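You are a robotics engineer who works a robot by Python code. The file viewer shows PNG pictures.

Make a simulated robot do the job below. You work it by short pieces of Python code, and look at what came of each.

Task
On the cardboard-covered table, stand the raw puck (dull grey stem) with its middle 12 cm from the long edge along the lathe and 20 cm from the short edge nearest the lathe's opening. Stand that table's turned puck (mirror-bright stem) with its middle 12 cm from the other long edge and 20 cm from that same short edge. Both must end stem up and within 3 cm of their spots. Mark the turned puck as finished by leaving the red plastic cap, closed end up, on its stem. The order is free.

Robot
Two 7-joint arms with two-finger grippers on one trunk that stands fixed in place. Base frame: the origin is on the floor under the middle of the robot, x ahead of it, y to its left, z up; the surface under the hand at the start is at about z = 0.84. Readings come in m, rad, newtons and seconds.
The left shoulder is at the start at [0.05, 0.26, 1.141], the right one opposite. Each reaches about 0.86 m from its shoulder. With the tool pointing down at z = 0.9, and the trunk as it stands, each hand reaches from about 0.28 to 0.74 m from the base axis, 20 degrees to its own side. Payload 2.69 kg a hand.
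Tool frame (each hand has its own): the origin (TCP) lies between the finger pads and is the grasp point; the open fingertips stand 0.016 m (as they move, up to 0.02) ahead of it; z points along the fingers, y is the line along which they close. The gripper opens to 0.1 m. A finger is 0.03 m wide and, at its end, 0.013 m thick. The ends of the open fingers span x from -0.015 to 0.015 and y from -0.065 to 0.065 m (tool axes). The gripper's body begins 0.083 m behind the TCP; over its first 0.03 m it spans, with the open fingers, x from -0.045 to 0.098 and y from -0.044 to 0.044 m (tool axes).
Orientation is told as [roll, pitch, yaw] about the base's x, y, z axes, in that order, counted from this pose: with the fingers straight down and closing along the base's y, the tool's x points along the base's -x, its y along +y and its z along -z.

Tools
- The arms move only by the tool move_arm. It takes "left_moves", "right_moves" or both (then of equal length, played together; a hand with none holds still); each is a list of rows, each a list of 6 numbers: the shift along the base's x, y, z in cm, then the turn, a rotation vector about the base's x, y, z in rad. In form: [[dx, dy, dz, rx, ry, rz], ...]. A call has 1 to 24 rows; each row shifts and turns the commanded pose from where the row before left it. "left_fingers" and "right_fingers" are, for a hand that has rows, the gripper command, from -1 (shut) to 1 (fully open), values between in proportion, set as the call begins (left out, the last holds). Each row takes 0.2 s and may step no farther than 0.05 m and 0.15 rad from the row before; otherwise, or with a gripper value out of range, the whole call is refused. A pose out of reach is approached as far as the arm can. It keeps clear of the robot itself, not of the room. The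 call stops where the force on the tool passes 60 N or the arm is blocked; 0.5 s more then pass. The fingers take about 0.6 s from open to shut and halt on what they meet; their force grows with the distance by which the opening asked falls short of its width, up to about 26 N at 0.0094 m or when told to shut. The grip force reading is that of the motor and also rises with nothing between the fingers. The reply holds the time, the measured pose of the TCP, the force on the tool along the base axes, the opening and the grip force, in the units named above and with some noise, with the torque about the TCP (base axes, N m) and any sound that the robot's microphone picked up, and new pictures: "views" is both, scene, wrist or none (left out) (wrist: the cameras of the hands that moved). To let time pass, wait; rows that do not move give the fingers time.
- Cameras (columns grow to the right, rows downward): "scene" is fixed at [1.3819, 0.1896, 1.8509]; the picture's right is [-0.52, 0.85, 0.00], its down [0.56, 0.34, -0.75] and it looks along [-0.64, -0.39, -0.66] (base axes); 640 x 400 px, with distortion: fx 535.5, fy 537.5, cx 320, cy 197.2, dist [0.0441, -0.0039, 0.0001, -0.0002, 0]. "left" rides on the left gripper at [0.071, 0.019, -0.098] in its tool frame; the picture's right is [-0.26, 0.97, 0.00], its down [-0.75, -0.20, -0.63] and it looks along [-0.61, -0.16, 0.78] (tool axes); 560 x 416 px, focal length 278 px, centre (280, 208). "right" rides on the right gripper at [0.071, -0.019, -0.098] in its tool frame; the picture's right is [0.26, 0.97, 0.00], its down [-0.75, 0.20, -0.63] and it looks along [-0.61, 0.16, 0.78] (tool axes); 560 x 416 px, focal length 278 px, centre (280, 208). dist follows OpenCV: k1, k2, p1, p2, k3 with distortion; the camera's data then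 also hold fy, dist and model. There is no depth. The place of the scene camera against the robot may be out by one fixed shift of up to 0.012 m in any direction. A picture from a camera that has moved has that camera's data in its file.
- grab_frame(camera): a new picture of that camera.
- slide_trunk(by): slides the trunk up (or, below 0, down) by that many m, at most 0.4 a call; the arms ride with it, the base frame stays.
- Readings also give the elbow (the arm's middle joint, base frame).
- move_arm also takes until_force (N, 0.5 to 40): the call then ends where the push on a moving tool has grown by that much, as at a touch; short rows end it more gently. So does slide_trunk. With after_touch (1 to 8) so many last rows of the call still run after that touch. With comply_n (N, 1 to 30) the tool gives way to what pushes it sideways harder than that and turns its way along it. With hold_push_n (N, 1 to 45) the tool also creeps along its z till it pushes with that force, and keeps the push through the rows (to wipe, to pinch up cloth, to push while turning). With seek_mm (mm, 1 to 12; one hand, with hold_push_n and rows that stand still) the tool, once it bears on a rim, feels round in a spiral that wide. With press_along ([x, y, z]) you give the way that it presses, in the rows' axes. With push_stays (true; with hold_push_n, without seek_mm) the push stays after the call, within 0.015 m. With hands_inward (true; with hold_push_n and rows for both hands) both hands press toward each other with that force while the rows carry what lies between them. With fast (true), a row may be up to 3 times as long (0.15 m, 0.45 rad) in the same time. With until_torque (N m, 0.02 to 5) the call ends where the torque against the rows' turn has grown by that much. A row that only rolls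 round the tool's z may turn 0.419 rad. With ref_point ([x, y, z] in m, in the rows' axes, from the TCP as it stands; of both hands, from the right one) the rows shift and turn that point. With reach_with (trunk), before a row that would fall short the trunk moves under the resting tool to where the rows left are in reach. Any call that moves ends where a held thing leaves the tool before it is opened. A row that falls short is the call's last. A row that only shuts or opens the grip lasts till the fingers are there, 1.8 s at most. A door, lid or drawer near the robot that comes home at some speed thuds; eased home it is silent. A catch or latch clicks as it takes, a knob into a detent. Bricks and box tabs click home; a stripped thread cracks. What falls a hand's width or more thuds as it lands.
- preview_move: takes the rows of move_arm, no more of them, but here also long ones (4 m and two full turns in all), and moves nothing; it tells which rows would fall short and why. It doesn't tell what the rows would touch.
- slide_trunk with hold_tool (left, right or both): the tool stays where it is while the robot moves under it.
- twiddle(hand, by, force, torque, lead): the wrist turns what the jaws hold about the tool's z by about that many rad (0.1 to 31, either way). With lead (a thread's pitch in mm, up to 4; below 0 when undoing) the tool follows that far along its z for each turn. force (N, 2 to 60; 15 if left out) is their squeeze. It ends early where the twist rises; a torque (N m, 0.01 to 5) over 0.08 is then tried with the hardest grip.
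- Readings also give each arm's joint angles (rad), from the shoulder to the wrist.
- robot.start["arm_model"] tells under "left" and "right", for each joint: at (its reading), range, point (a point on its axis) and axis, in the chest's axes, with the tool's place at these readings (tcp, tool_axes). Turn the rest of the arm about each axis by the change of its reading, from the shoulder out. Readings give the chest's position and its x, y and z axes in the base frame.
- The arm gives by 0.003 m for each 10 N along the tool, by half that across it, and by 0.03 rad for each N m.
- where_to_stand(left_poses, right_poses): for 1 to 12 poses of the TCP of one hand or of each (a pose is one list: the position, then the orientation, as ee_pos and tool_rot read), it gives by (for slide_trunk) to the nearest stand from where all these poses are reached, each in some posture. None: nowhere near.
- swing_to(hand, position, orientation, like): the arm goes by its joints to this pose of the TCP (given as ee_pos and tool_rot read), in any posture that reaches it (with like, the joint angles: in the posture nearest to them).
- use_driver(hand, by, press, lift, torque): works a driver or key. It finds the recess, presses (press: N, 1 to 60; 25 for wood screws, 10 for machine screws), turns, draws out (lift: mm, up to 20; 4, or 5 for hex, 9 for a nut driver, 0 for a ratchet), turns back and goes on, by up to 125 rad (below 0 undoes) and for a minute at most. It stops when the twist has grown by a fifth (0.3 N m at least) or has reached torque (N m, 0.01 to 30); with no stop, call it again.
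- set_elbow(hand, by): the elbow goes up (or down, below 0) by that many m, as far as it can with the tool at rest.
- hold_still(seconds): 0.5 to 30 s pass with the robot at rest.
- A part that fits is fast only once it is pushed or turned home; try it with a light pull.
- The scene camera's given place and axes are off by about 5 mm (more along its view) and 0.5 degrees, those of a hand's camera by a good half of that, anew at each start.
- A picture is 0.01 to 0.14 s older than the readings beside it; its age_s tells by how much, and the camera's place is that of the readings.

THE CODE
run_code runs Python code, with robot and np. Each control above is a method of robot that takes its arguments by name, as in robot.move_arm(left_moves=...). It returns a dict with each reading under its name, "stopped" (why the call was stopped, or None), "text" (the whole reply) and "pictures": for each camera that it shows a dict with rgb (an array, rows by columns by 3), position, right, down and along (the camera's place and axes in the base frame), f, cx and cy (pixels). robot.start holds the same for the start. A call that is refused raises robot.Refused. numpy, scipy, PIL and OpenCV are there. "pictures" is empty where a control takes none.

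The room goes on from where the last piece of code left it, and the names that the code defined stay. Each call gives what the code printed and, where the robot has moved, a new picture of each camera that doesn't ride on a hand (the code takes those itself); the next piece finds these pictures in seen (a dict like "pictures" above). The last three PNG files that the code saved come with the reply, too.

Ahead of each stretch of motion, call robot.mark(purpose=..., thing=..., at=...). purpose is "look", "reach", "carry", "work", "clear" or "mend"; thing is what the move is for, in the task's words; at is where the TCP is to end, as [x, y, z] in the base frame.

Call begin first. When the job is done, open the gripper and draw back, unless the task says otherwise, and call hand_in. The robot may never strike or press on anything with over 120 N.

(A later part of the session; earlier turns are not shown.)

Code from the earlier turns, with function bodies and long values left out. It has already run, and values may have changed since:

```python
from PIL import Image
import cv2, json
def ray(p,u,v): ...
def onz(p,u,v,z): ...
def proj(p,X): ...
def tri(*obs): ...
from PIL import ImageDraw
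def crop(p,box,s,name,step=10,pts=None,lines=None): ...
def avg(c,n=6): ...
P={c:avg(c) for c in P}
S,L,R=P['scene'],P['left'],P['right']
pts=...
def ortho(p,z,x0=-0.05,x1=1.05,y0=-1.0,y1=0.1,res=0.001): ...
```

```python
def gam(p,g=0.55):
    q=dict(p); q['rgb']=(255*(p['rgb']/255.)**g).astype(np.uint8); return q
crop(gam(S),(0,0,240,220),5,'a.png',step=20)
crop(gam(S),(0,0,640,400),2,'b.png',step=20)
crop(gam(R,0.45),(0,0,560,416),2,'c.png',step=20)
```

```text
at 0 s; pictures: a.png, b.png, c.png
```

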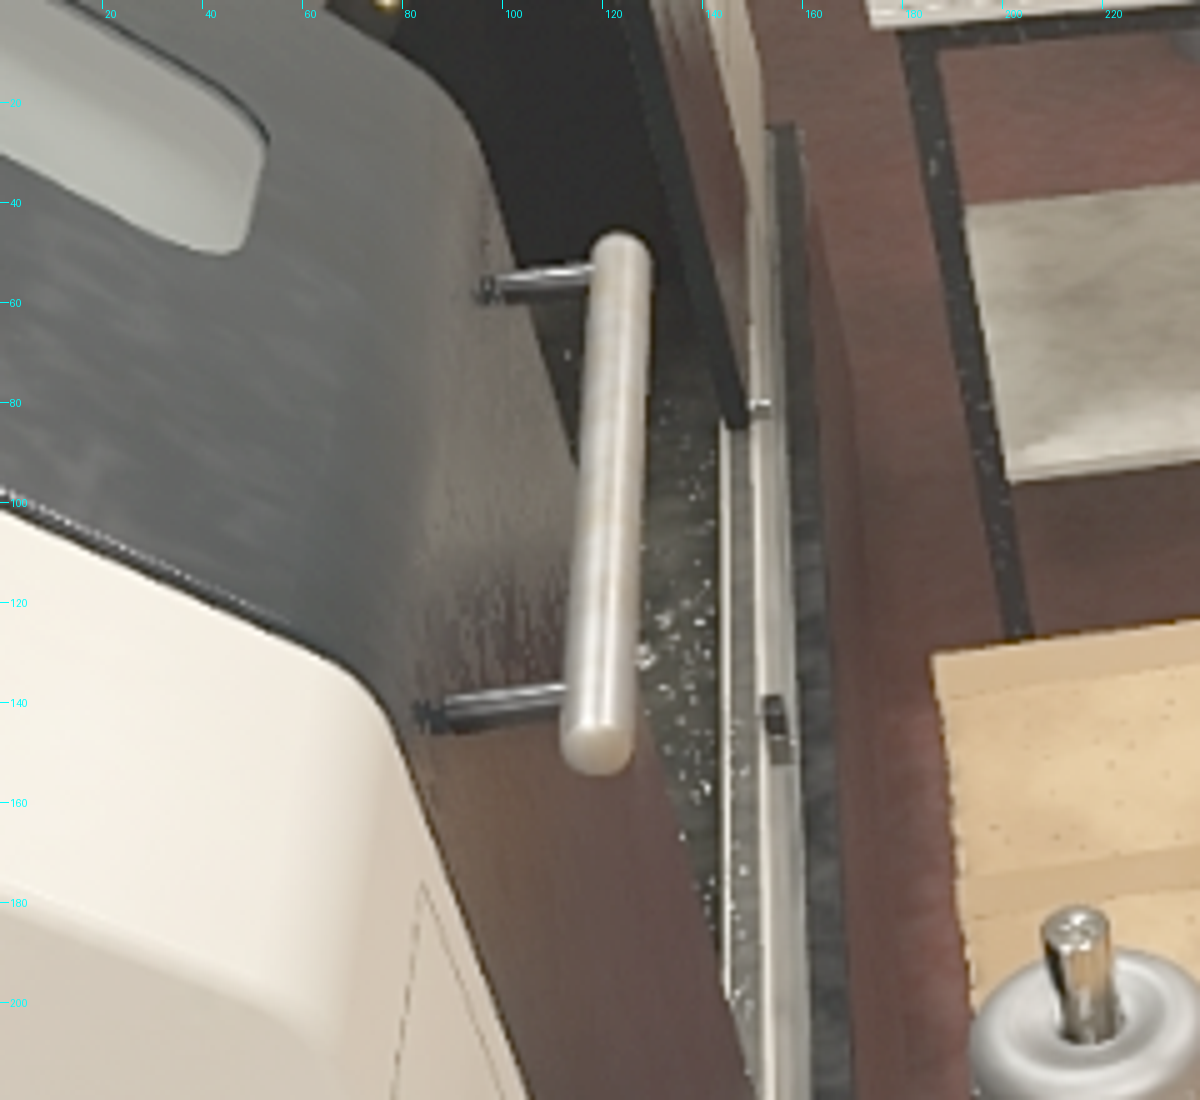

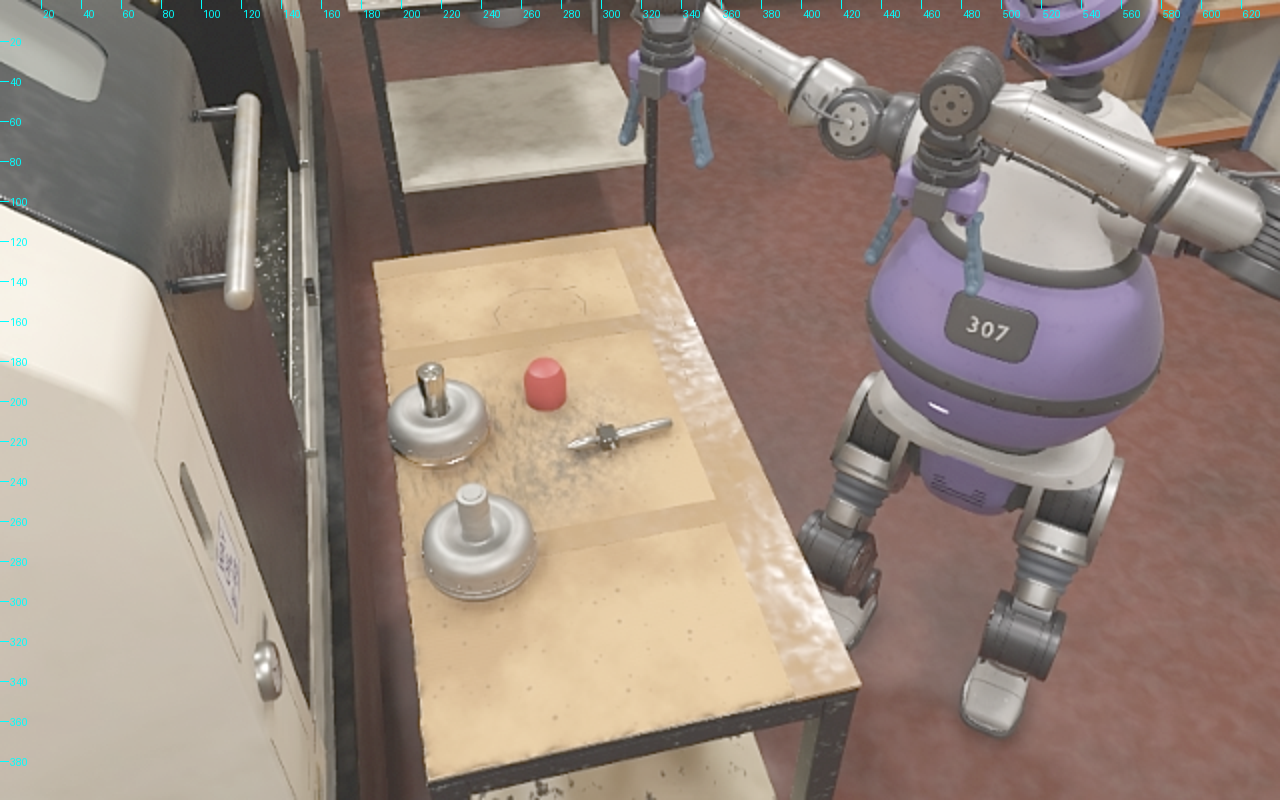

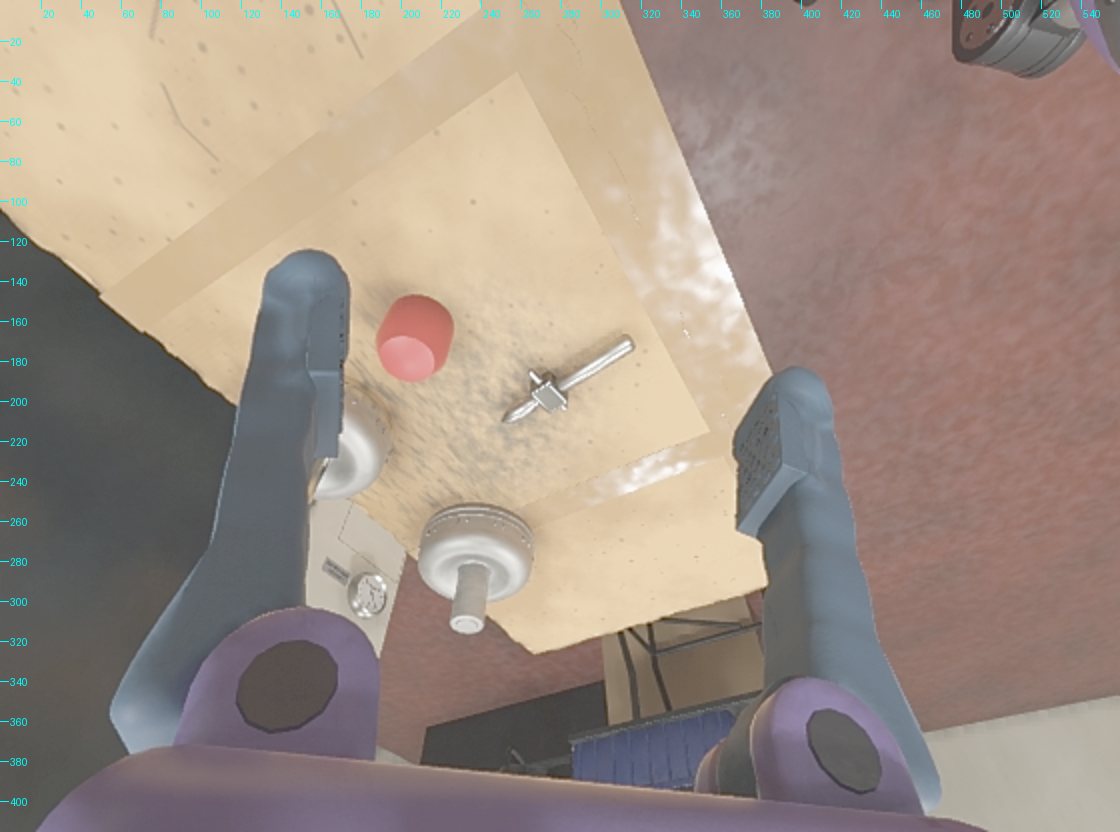

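```python
from scipy.spatial.transform import Rotation as Rot
from scipy.optimize import least_squares
from scipy import ndimage as ndi
O={k:ortho(p,0.84) for k,p in P.items()}
def refine(k,c,r):
    g=O[k].astype(float).mean(2); dg=ndi.gaussian_filter(g,6)-ndi.gaussian_filter(g,1.3)
    w=dg[r-4:r+5,c-4:c+5]; i,j=np.unravel_index(w.argmax(),w.shape); r+=i-4;c+=j-4
    w=dg[r-3:r+4,c-3:c+4]; w=np.clip(w-0.5*w.max(),0,None); ii,jj=np.mgrid[-3:4,-3:4]
    return c+(w*jj).sum()/w.sum(), r+(w*ii).sum()/w.sum()
def o2uv(k,c,r): return proj(P[k],np.array([1.05-r*.001,0.1-c*.001,0.84]))[0]
dots=[dict(scene=(319,164),left=(307,165),right=(317,159)),dict(scene=(352,179),left=(339,178),right=(349,173)),
dict(scene=(267,246),left=(256,242),right=(264,240)),dict(scene=(328,305),left=(316,300),right=(323,297)),
dict(scene=(354,341),left=(341,334),right=(348,333)),dict(scene=(251,335),left=(240,330),right=(246,327)),
dict(scene=(207,289),left=(196,287)),dict(scene=(183,302),left=(173,301)),
dict(scene=(597,699),left=(584,688),right=(588,685)),dict(scene=(680,645),left=(663,633),right=(667,630)),
dict(scene=(891,679),right=(875,661)),dict(scene=(862,620),right=(846,603)),dict(scene=(790,757),right=(772,737)),dict(scene=(421,590),left=(408,581),right=(413,578))]
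OBS=[] # (pt index, cam, pic, u,v)
PT=[]
for i,d in enumerate(dots):
    ob=[(k,P[k],*o2uv(k,*refine(k,*cr))) for k,cr in d.items()]
    PT.append(dict(name=f'd{i}',plane=True,obs=ob,sig=0.35))
nm={id(S):'scene',id(L):'left',id(R):'right'}
for k in ['C','D','tape1','captop','turnedtop','rawtop']:
    PT.append(dict(name=k,plane=k in('C','D','tape1'),obs=[(nm[id(p)],p,u,v) for p,u,v in pts[k]],sig=0.6))
def corr(p,x):
    q=dict(p); M=np.array([p['right'],p['down'],p['along']]).T
    U,_,Vt=np.linalg.svd(M); M=U@Vt
    M2=M@Rot.from_rotvec(x[3:6]).as_matrix()
    q['position']=np.array(p['position'])+M@x[:3]; q['right'],q['down'],q['along']=M2.T; return q
CI=dict(scene=0,left=1,right=2)
def BA(PT,zprior=(0.84,0.005)):
    x0=np.concatenate([np.zeros(18),[0.84]]+[tri(*[(p,u,v) for k,p,u,v in t['obs']])[0] for t in PT])
    def res(x):
        r=[x[0:3]/0.008,x[3:6]/0.007,x[6:9]/0.0025,x[9:12]/0.005,x[12:15]/0.0025,x[15:18]/0.005,[(x[18]-zprior[0])/zprior[1]]]
        for i,t in enumerate(PT):
            X=x[19+3*i:22+3*i]
            if t['plane']: r.append([(X[2]-x[18])/0.0003])
            for k,p,u,v in t['obs']:
                r.append((proj(corr(p,x[6*CI[k]:6*CI[k]+6]),X)[0]-[u,v])/t['sig'])
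        return np.concatenate(r)
    s=least_squares(res,x0,loss='soft_l1',x_scale=0.005)
    x=s.x; cal={k:x[6*i:6*i+6] for k,i in CI.items()}
    out={}
    for i,t in enumerate(PT):
        X=x[19+3*i:22+3*i]; out[t['name']]=X
        print(t['name'],X.round(4),[np.round(proj(corr(p,cal[k]),X)[0]-[u,v],1).tolist() for k,p,u,v in t['obs']])
    print({k:v.round(4) for k,v in cal.items()},x[18])
    return cal,x[18],out
cal,zt,X=BA(PT)
Sc,Lc,Rc=[corr(P[k],cal[k]) for k in ('scene','left','right')]
cor={n:onz(Sc,*uv,zt) for n,uv in dict(A=(186,130.7),B=(324.8,112.2),C=(430,341.5),D=(213.5,389.5)).items()}
print(cor)
for a,b in ['AB','BC','CD','DA']:
    d=cor[b]-cor[a]; print(a,b,np.linalg.norm(d),np.degrees(np.arctan2(d[1],d[0])))
print('gauge',tri((Sc,136,335),(Rc,185,297)))
print('panel corner',tri((Sc,120,330),(Rc,168.5,268.5)))
```

```text
d0 [ 0.8937 -0.2112  0.8392] [[0.1, -0.2], [0.0, 0.2], [0.0, 0.2]]
d1 [ 0.8828 -0.2418  0.8394] [[-0.1, 0.1], [0.1, -0.2], [-0.1, -0.1]]
d2 [ 0.8107 -0.1542  0.8394] [[-0.1, 0.2], [-0.1, -0.2], [0.1, -0.2]]
d3 [ 0.7543 -0.2186  0.8393] [[0.0, 0.0], [0.1, -0.0], [-0.1, -0.1]]
d4 [ 0.718  -0.244   0.8393] [[0.0, 0.0], [0.0, 0.0], [-0.0, -0.1]]
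d5 [ 0.7247 -0.1426  0.8393] [[-0.0, 0.1], [0.0, 0.0], [-0.0, -0.2]]
d6 [ 0.7691 -0.0962  0.8393] [[0.0, -0.0], [0.0, 0.0]]
d7 [ 0.7555 -0.0763  0.8393] [[0.0, -0.0], [-0.0, 0.0]]
d8 [ 0.365  -0.4856  0.8393] [[-0.1, -0.1], [0.2, -0.0], [-0.0, -0.1]]
d9 [ 0.4205 -0.5648  0.8393] [[1.1, 0.8], [-0.1, -0.0], [-0.2, 0.1]]
d10 [ 0.3893 -0.7728  0.8393] [[-0.2, -0.1], [0.1, -0.0]]
d11 [ 0.4501 -0.7511  0.8393] [[0.1, 0.0], [-0.0, 0.0]]
d12 [ 0.3137 -0.6711  0.8393] [[-0.1, 0.1], [0.0, -0.0]]
d13 [ 0.4724 -0.3123  0.8391] [[0.1, -0.2], [-0.2, 0.1], [0.2, 0.2]]
C [0.6868 0.0502 0.8393] [[0.2, 0.2], [-0.2, -0.1]]
D [ 1.0175 -0.2811  0.8392] [[0.1, -0.3], [-0.2, 0.9], [0.4, 0.8]]
tape1 [ 0.529  -0.2142  0.8393] [[-0.0, -0.4], [0.1, 0.1], [0.0, 0.0]]
captop [ 0.482  -0.5127  0.8939] [[-0.2, 0.1], [-0.1, 0.0], [0.2, -0.0]]
turnedtop [ 0.6197 -0.5919  0.9541] [[-0.1, -0.4], [0.2, -0.1]]
rawtop [ 0.762  -0.4121  0.9517] [[0.1, 0.0], [-0.1, 0.0]]
{'scene': array([ 0.0009,  0.0009, -0.0021, -0.0072,  0.001 , -0.0009]), 'left': array([-0.0009,  0.0007,  0.0016, -0.0055, -0.0008,  0.0012]), 'right': array([ 0.0015, -0.0003, -0.0013, -0.0015,  0.0031, -0.0023])} 0.8392789084199065
{'A': array([ 0.35765321, -0.94761358,  0.83927891]), 'B': array([ 0.02272301, -0.61540674,  0.83927891]), 'C': array([0.68653915, 0.04972531, 0.83927891]), 'D': array([ 1.01801643, -0.28074356,  0.83927891])}
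A B 0.47174104994586064 135.23388887706884
B C 0.9397087366729306 45.0567338737779
C D 0.46806714783937897 -44.91271554856683
D A 0.938506904525864 -134.71910769484236
gauge (array([ 0.98986185, -0.5400571 ,  0.79450306]), [0.0002, 0.0002])
panel corner (array([ 0.97297255, -0.62013757,  0.72357606]), [0.0107, 0.0107])
at 0 s; pictures: none, as the robot has not moved
```

```python
A=cor['A']; ea=((cor['D']-cor['A'])+(cor['C']-cor['B'])); ea/=np.linalg.norm(ea); eb=np.array([-ea[1],ea[0],0])
def ab(X): return np.array([(X-A)@ea,(X-A)@eb,X[2]]).round(3)
def onb(p,u,v,b):
    o,d=ray(p,u,v); return o+d*(b-(o-A)@eb)/(d@eb)
print('cam',ab(Sc['position']))
for b in (-0.16,-0.18,-0.2):
    print(b,[ab(onb(Sc,*uv,b)) for uv in [(96,57),(85,143)]])
for b in (-0.08,-0.1,-0.12):
    print(b,[ab(onb(Sc,*uv,b)) for uv in [(123,54),(119,138),(119,150)]])
T_raw=A+0.2*ea+0.12*eb; T_tur=cor['B']+0.2*ea-0.12*eb
print(T_raw,T_tur)
for k in ('captop','turnedtop','rawtop'): print(k,ab(X[k]))
def circ(c,r,z,n=60):
    t=np.linspace(0,2*np.pi,n,endpoint=False); return np.stack([c[0]+r*np.cos(t),c[1]+r*np.sin(t),np.full(n,z)],1)
W=np.vstack([circ(X['captop'],0.0195,X['captop'][2]),circ(X['captop'],0.027,zt),circ(X['captop'],0.027,zt+0.04),
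 circ(X['turnedtop'],0.016,0.953),circ(X['turnedtop'],0.016,0.888),circ(X['turnedtop'],0.064,0.86,120),
 circ(X['rawtop'],0.016,0.952),circ(X['rawtop'],0.016,0.888),circ(X['rawtop'],0.064,0.86,120)])
crop(S,(180,160,350,310),7,'a.png',pts=proj(Sc,W))
crop(R,(140,130,380,340),5,'b.png',pts=proj(Rc,W))
crop(L,(0,130,220,310),6,'c.png',pts=proj(Lc,W))
```

```text
cam [1.531 0.076 1.852]
-0.16 [array([ 0.242, -0.16 ,  1.239]), array([ 0.601, -0.16 ,  1.238])]
-0.18 [array([ 0.133, -0.18 ,  1.187]), array([ 0.522, -0.18 ,  1.186])]
-0.2 [array([ 0.023, -0.2  ,  1.135]), array([ 0.443, -0.2  ,  1.134])]
-0.08 [array([ 0.375, -0.08 ,  1.303]), array([ 0.694, -0.08 ,  1.301]), array([ 0.725, -0.08 ,  1.298])]
-0.1 [array([ 0.226, -0.1  ,  1.232]), array([ 0.587, -0.1  ,  1.231]), array([ 0.622, -0.1  ,  1.226])]
-0.12 [array([ 0.078, -0.12 ,  1.162]), array([ 0.479, -0.12 ,  1.16 ]), array([ 0.518, -0.12 ,  1.155])]
[ 0.41355511 -0.72117379  0.83927891] [ 0.2488296  -0.55817205  0.83927891]
captop [0.396 0.218 0.894]
turnedtop [0.437 0.065 0.954]
rawtop [0.665 0.091 0.952]
at 0 s; pictures: a.png, b.png, c.png
```

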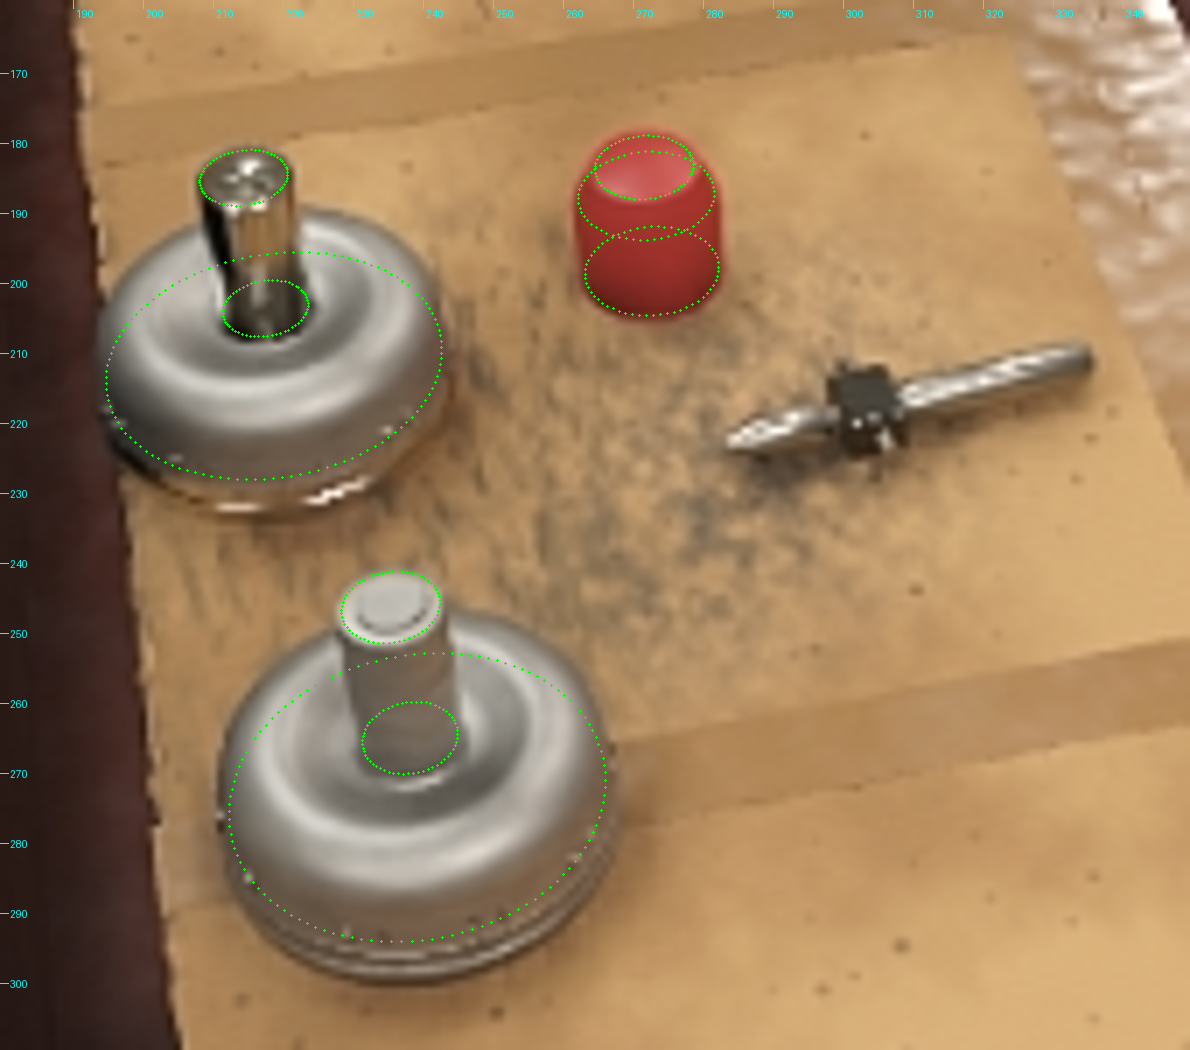

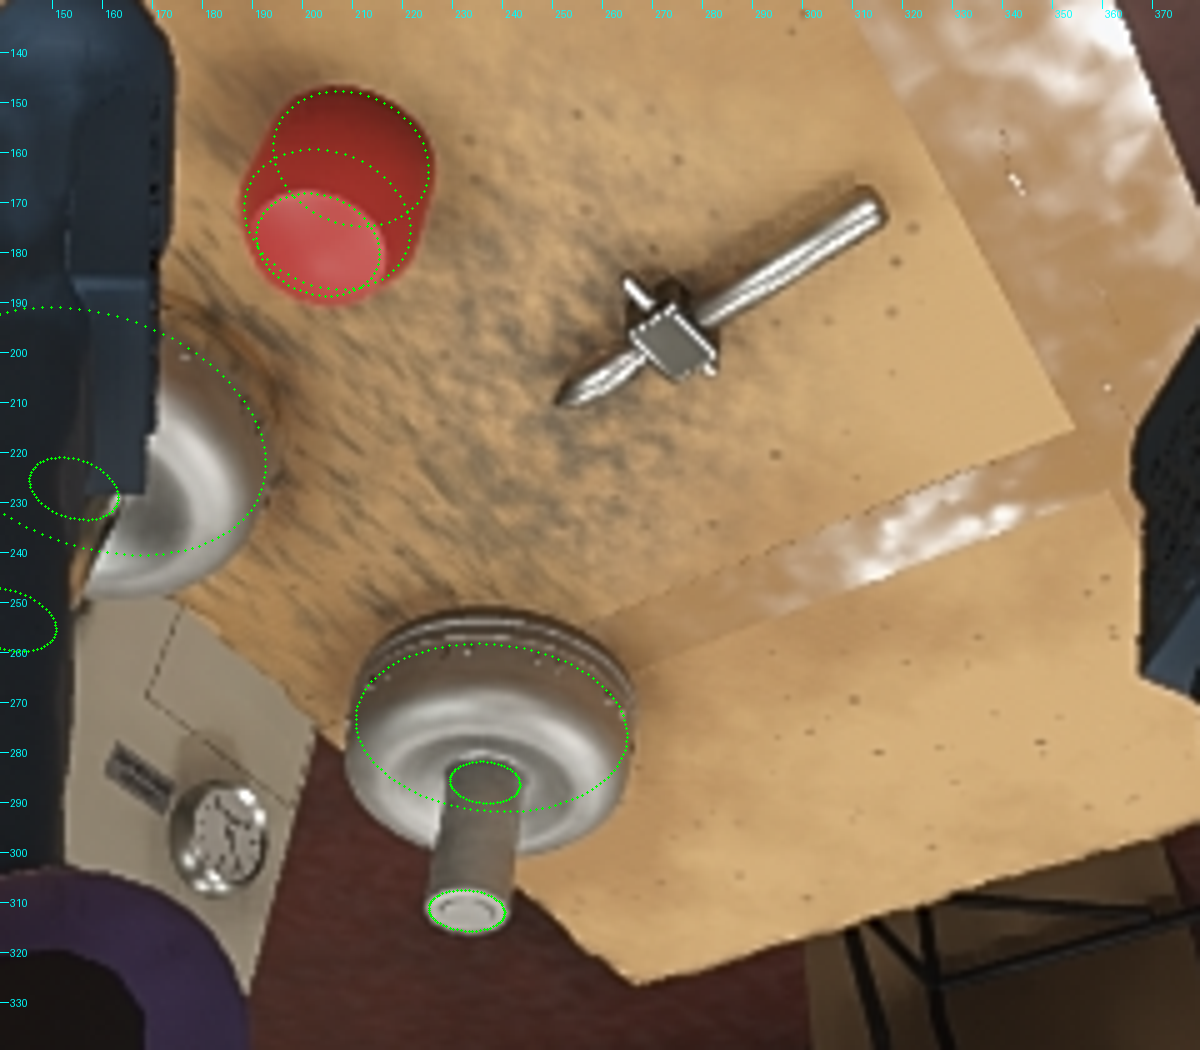

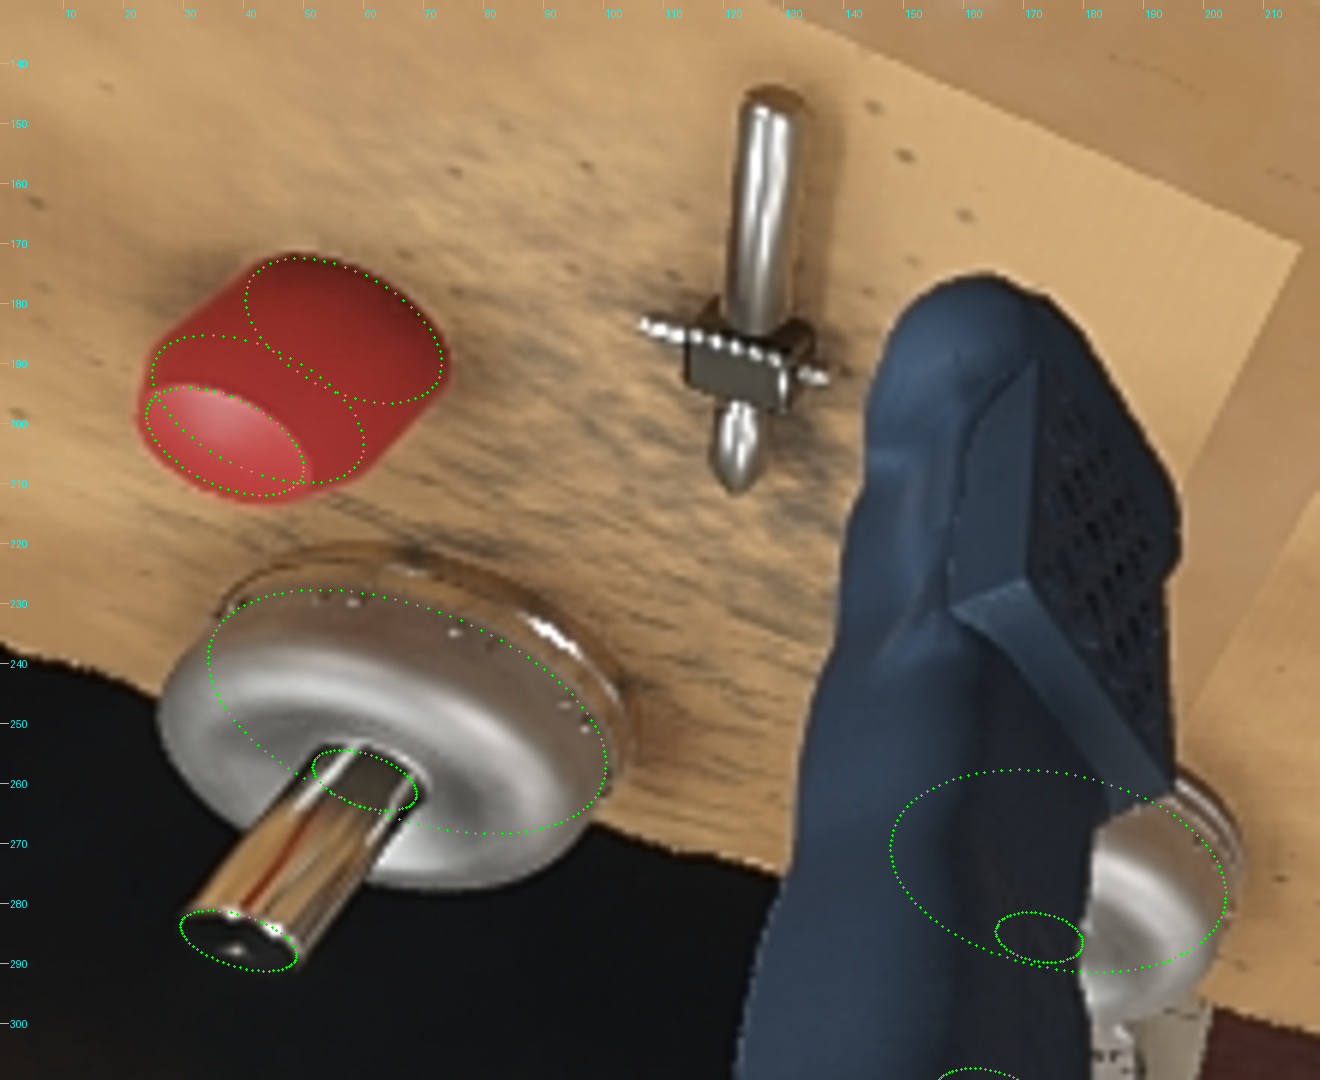

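```python
from scipy.spatial.transform import Slerp
from scipy.interpolate import CubicSpline
R0=np.diag([-1.,1,-1])
def ori(yaw,tilt): return Rot.from_euler('xyz',[0,-np.radians(tilt),np.radians(yaw)])
cmd=dict(p=np.array(robot.start['right_ee_pos']),R=Rot.from_euler('xyz',robot.start['right_tool_rot']))
def torows(poses,p=None,Rr=None):
    p=cmd['p'] if p is None else p; Rr=cmd['R'] if Rr is None else Rr; rows=[]
    for q,Q in poses:
        rows.append([*((np.array(q)-p)*100),*(Q*Rr.inv()).as_rotvec()]); p=np.array(q);Rr=Q
    return [[float(v) for v in r] for r in rows]
tp=X['turnedtop'].copy(); rp=X['rawtop'].copy(); cp=X['captop'].copy()
def at(p,z): return np.array([p[0],p[1],z])
for t1,t2 in [(15,32),(20,38)]:
    seq=[(at(tp,1.0)-[0.02,-0.012,0],ori(-30,t1)),(at(tp,.923),ori(-30,t1)),(at(tp,.96),ori(-30,t1)),(at(T_tur,.96),ori(-40,t1)),(at(T_tur,.923),ori(-40,t1)),(at(T_tur,1.0),ori(-40,t1)),
     (at(cp,.96),ori(-35,0)),(at(cp,.87),ori(-35,0)),(at(cp,1.0),ori(-35,0)),(at(T_tur,1.0),ori(-35,0)),(at(T_tur,.93),ori(-35,0)),(at(T_tur,1.01),ori(-35,0)),
     (at(rp,1.0)-[0.04,-0.01,0],ori(-12,t2)),(at(rp,.923),ori(-12,t2)),(at(rp,.96),ori(-12,t2)),(at(T_raw,.96),ori(-35,t2)),(at(T_raw,.923),ori(-35,t2)),(at(T_raw,1.05),ori(-35,t2))]
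    r=robot.preview_move(right_moves=torows(seq)); print(t1,t2,r['text'])
print(r.keys())
```

```text
15 32 every row is in reach
20 38 right hand would fall short: row 14, 15 (row 14: joint 1, 2 at its end (1 is at the shoulder); short by 0.054 m and 0.0 rad; another posture of the arm reaches the last pose; with reach_with the robot looks for a place from which the rows are in reach)
dict_keys(['stopped', 'text', 'right hand would fall short', 'pictures'])
at 0 s; pictures: scene
```

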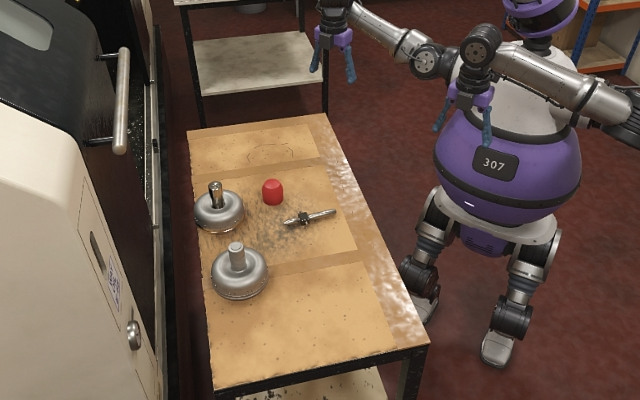

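```python
AM=robot.start['arm_model']['right']; RNG=np.array(AM['range'])
def fk(q,chest=np.array([0.0012,-0.0005,1.1409])):
    T=np.eye(4); js=[]
    for i in range(7):
        a=np.array(AM['axis'][i]);a=a/np.linalg.norm(a); p=np.array(AM['point'][i]); js.append(T[:3,:3]@p+T[:3,3]+chest)
        M=np.eye(4); M[:3,:3]=Rot.from_rotvec(a*(q[i]-AM['at'][i])).as_matrix(); M[:3,3]=p-M[:3,:3]@p; T=T@M
    return T[:3,:3]@AM['tcp']+T[:3,3]+chest, T[:3,:3]@np.array(AM['tool_axes']).T, js
def ik(p,Q,q0,ez=None,chest=np.array([0.0012,-0.0005,1.1409])):
    Rt=Q.as_matrix()@R0
    def f(q):
        a,B,js=fk(q,chest)
        return np.concatenate([(a-p)*100,Rot.from_matrix(B@Rt.T).as_rotvec()*30,(q-q0)*0.05,[0 if ez is None else (js[3][2]-ez)*5]])
    s=least_squares(f,np.clip(q0,RNG[:,0]+1e-3,RNG[:,1]-1e-3),bounds=(RNG[:,0],RNG[:,1])); a,B,js=fk(s.x,chest)
    return s.x,np.linalg.norm(a-p),js[3]
qA=np.array([1.2,0.8,1.0,0.8,-1.2,1.4,-1.5]); qB=np.array([-0.9,2.2,-1,0.8,-1.2,1.4,-1.5])
for name,p,Q in [('tur',at(tp,.923),ori(-30,10)),('tur',at(tp,.923),ori(-30,15)),('turspot',at(T_tur,.923),ori(-40,15)),('cap',at(cp,.87),ori(-35,0)),('capspot',at(T_tur,.93),ori(-35,0))]+[('raw%d'%t,at(rp,.923),ori(-12,t)) for t in (24,28,32,38)]+[('rawspot',at(T_raw,.923),ori(-35,30))]:
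    for q0 in (qA,qB):
        q,e,el=ik(p,Q,q0); print(name,q.round(2),round(e,4),el.round(3))
```

```text
tur [ 1.18  0.73 -0.5   0.72 -2.43  1.65 -2.91] 0.0 [ 0.291 -0.474  1.062]
tur [-1.15  2.53  0.09  0.78 -0.37  0.99 -3.  ] 0.0046 [ 0.307 -0.448  1.233]
tur [ 1.09  0.78 -0.48  0.88 -2.41  1.6  -2.84] 0.0 [ 0.272 -0.487  1.045]
tur [-1.13  2.42  0.3   0.88 -0.7   0.91 -2.85] 0.0 [ 0.288 -0.473  1.232]
turspot [-0.5   0.75  1.01  2.28 -2.17  2.01 -2.57] 0.0 [-0.051 -0.497  0.934]
turspot [ 0.18  2.43 -0.99  2.28 -1.44  0.42 -2.21] 0.0 [ 0.02  -0.489  1.378]
cap [ 0.6   0.99 -0.33  1.5  -2.09  1.85 -2.41] 0.0 [ 0.172 -0.533  0.998]
cap [-0.86  2.25  0.19  1.5  -0.95  0.91 -2.46] 0.0 [ 0.222 -0.515  1.263]
capspot [-0.67  0.99  1.03  2.1  -1.85  2.01 -2.51] 0.0 [-0.044 -0.546  1.005]
capspot [ 0.28  2.29 -0.91  2.1  -1.09  0.84 -2.62] 0.0 [ 0.007 -0.519  1.342]
raw24 [ 1.35  0.34 -0.63  0.42 -2.51  1.27 -3.  ] 0.0 [ 0.363 -0.358  1.089]
raw24 [-1.15  2.57  0.57  1.06 -1.05  0.69 -2.66] 0.0558 [ 0.316 -0.431  1.24 ]
raw28 [ 1.26  0.39 -0.59  0.61 -2.54  1.28 -2.94] 0.0 [ 0.351 -0.375  1.061]
raw28 [-1.15  2.57  0.56  1.09 -1.11  0.62 -2.6 ] 0.0496 [ 0.316 -0.431  1.24 ]
raw32 [ 1.19  0.43 -0.6   0.75 -2.55  1.24 -2.88] 0.0 [ 0.34  -0.389  1.043]
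raw32 [-1.15  2.57  0.54  1.11 -1.19  0.56 -2.52] 0.0438 [ 0.316 -0.432  1.24 ]
raw38 [ 1.11  0.48 -0.6   0.9  -2.58  1.18 -2.82] 0.0 [ 0.325 -0.404  1.022]
raw38 [-1.15  2.57  0.52  1.15 -1.36  0.46 -2.35] 0.0365 [ 0.316 -0.432  1.24 ]
rawspot [-0.16  1.09  0.6   1.56 -2.25  1.43 -2.84] 0.0 [ 0.045 -0.558  0.997]
rawspot [-0.06  2.01 -0.6   1.56 -1.35  0.5  -2.59] 0.0 [ 0.075 -0.564  1.269]
at 0 s; pictures: none, as the robot has not moved
```

```python
qs=np.array(robot.start['right_joint angles'])
qA=np.array([1.1,0.8,-0.3,0.9,-2.1,1.6,-2.7])
for yaw in (-45,-30,-15):
    Q=ori(yaw,15); zt_=Q.apply([0,0,-1]); pre=at(tp,.923)-zt_*0.075
    q,e,el=ik(pre,Q,qA,ez=1.09); print(yaw,pre,q.round(2),e,el)
Q=ori(-25,15); pre=at(tp,.923)-Q.apply([0,0,-1])*0.075
q1,e,el=ik(pre,Q,qA,ez=1.09); print(q1)
for s in np.linspace(0,1,11):
    a,B,js=fk(qs+(q1-qs)*s); print(round(s,1),a.round(3),ab(a),B[:,2].round(2),js[3].round(2))
```

```text
-45 [ 0.60597892 -0.5782222   0.99544444] [ 1.27  0.88 -0.75  0.99 -2.26  1.73 -2.46] 8.607924669814647e-07 [ 0.26729107 -0.50543526  1.08949916]
-30 [ 0.60289409 -0.58224243  0.99544444] [ 1.26  0.92 -0.74  1.01 -2.18  1.69 -2.72] 6.806532167546113e-07 [ 0.25653472 -0.5145186   1.08949112]
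-15 [ 0.60095488 -0.5869241   0.99544444] [ 1.27  0.95 -0.77  0.99 -2.08  1.66 -3.  ] 2.6408596678180848e-05 [ 0.24948944 -0.52089303  1.09391633]
[ 1.25148687  0.92728711 -0.73615796  1.00971392 -2.15378295  1.68383668
 -2.81676682]
0.0 [ 0.287 -0.44   1.17 ] [0.31  0.408 1.17 ] [ 0. -0. -1.] [ 0.03 -0.58  1.23]
0.1 [ 0.318 -0.472  1.163] [0.309 0.364 1.163] [ 0.09  0.07 -0.99] [ 0.04 -0.58  1.21]
0.2 [ 0.349 -0.503  1.151] [0.309 0.32  1.151] [ 0.17  0.12 -0.98] [ 0.05 -0.59  1.18]
0.3 [ 0.38  -0.531  1.133] [0.311 0.278 1.133] [ 0.23  0.15 -0.96] [ 0.07 -0.59  1.15]
0.4 [ 0.411 -0.555  1.11 ] [0.316 0.239 1.11 ] [ 0.27  0.16 -0.95] [ 0.09 -0.59  1.13]
0.5 [ 0.444 -0.573  1.085] [0.326 0.203 1.085] [ 0.29  0.16 -0.94] [ 0.11 -0.58  1.11]
0.6 [ 0.476 -0.584  1.06 ] [0.341 0.172 1.06 ] [ 0.29  0.14 -0.95] [ 0.14 -0.58  1.1 ]
0.7 [ 0.509 -0.59   1.036] [0.361 0.145 1.036] [ 0.29  0.11 -0.95] [ 0.17 -0.57  1.09]
0.8 [ 0.541 -0.591  1.016] [0.383 0.121 1.016] [ 0.27  0.05 -0.96] [ 0.2  -0.55  1.08]
0.9 [ 0.573 -0.588  1.002] [0.406 0.101 1.002] [ 0.25 -0.02 -0.97] [ 0.23 -0.54  1.08]
1.0 [ 0.602 -0.584  0.995] [0.43  0.083 0.995] [ 0.23 -0.11 -0.97] [ 0.25 -0.52  1.09]
at 0 s; pictures: none, as the robot has not moved
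```

```python
Qt=ori(-35,15); G=at(tp,.923); pre=G-Qt.apply([0,0,-1])*0.08
q1,e,el=ik(pre,Qt,qA,ez=1.09); print(q1)
robot.mark(purpose='reach',thing='turned puck',at=G.tolist())
r=robot.swing_to(hand='right',position=pre.tolist(),orientation=Qt.as_euler('xyz').tolist(),like=q1.tolist())
print(r['text']); cmd.update(p=pre.copy(),R=Qt)
R1=avg('right',4); R1c=corr(R1,cal['right'])
def puckpts(c,z0=zt): return np.vstack([circ(c,0.017,z0+0.114),circ(c,0.017,z0+0.047),circ(c,0.067,z0+0.02,120)])
crop(R1,(0,0,560,416),2,'a.png',step=20,pts=proj(R1c,puckpts(tp)))
```

```text
[ 1.25996965  0.90391297 -0.72865318  1.01603863 -2.21233139  1.72074117
 -2.63503326]
time_s: 2.5
left_ee_pos: [0.3732, -0.0532, 1.1682]
left_tool_rot: [-0.001, 0.0, 0.002]
left_ft_force: [-0.6, 0.4, 0.9]
left_torque: [0.03, -0.01, 0.03]
left_gripper_width: 0.1001
left_gripper_force: 0.1
left_joint angles: [2.019, 0.042, -1.361, 1.482, -1.131, 1.815, -1.599]
left_elbow: [0.3448, 0.2559, 1.288]
right_ee_pos: [0.6029, -0.5809, 1.0012]
right_tool_rot: [0.002, -0.263, -0.609]
right_ft_force: [-0.4, 0.5, -0.1]
right_torque: [0.01, 0.05, -0.03]
right_gripper_width: 0.0999
right_gripper_force: 0.0
right_joint angles: [1.264, 0.897, -0.723, 1.005, -2.22, 1.721, -2.644]
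right_elbow: [0.2597, -0.5099, 1.0895]
trunk travel left (down, up): [-0.199, 0.123]
chest position: [-0.0005, 0.0007, 1.1414]
chest axes: [[1.0, 0.0001, 0.0001], [-0.0001, 1.0, 0.0001], [-0.0001, -0.0001, 1.0]]
at 2 s; pictures: scene, a.png
```

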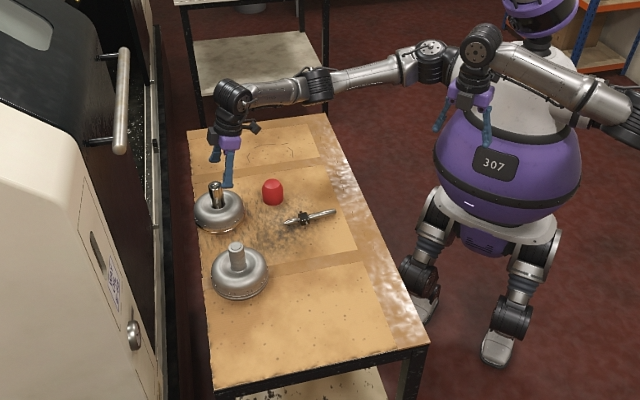

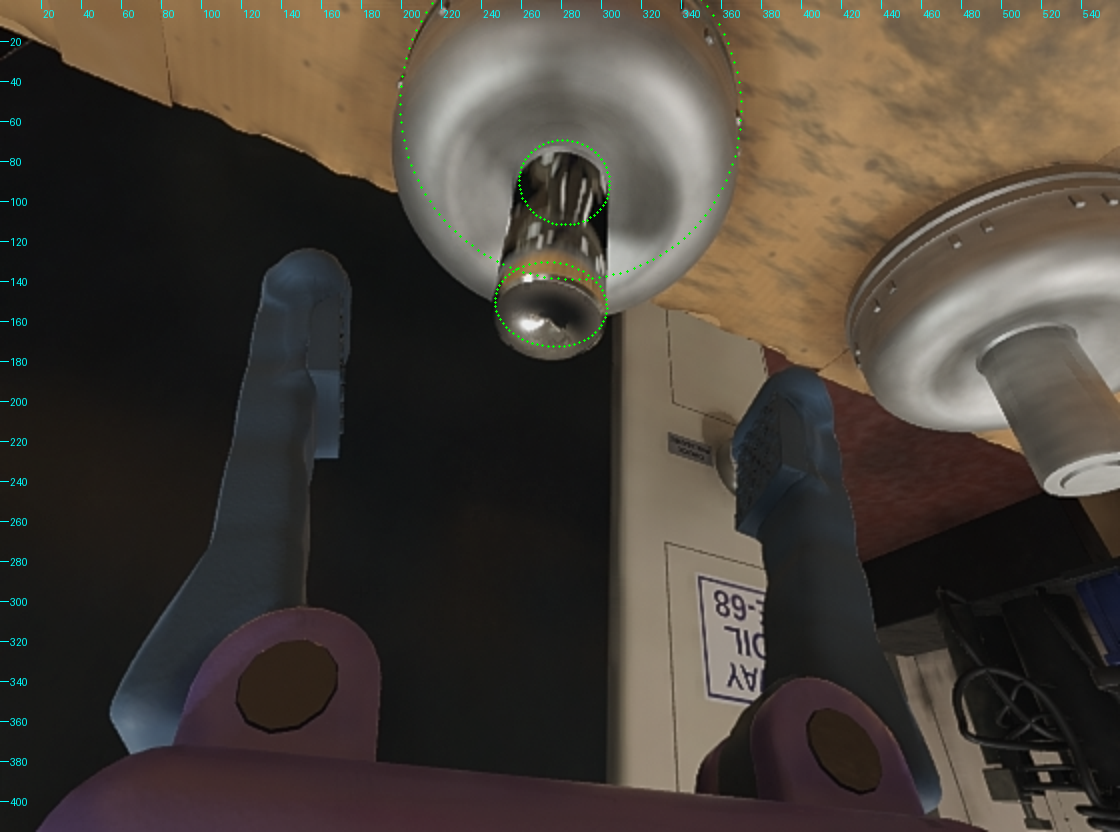

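```python
crop(R1,(190,0,380,190),6,'a.png')
crop(R1,(410,70,560,260),6,'b.png',pts=proj(R1c,puckpts(rp)))
box=dict(x0=0.45,x1=0.85,y0=-0.8,y1=-0.35,res=0.0005)
Image.fromarray(np.hstack([ortho(R1c,zt,**box),ortho(Rc,zt,**box)])).save('c.png')
```

```text
at 2 s; pictures: a.png, b.png, c.png
```

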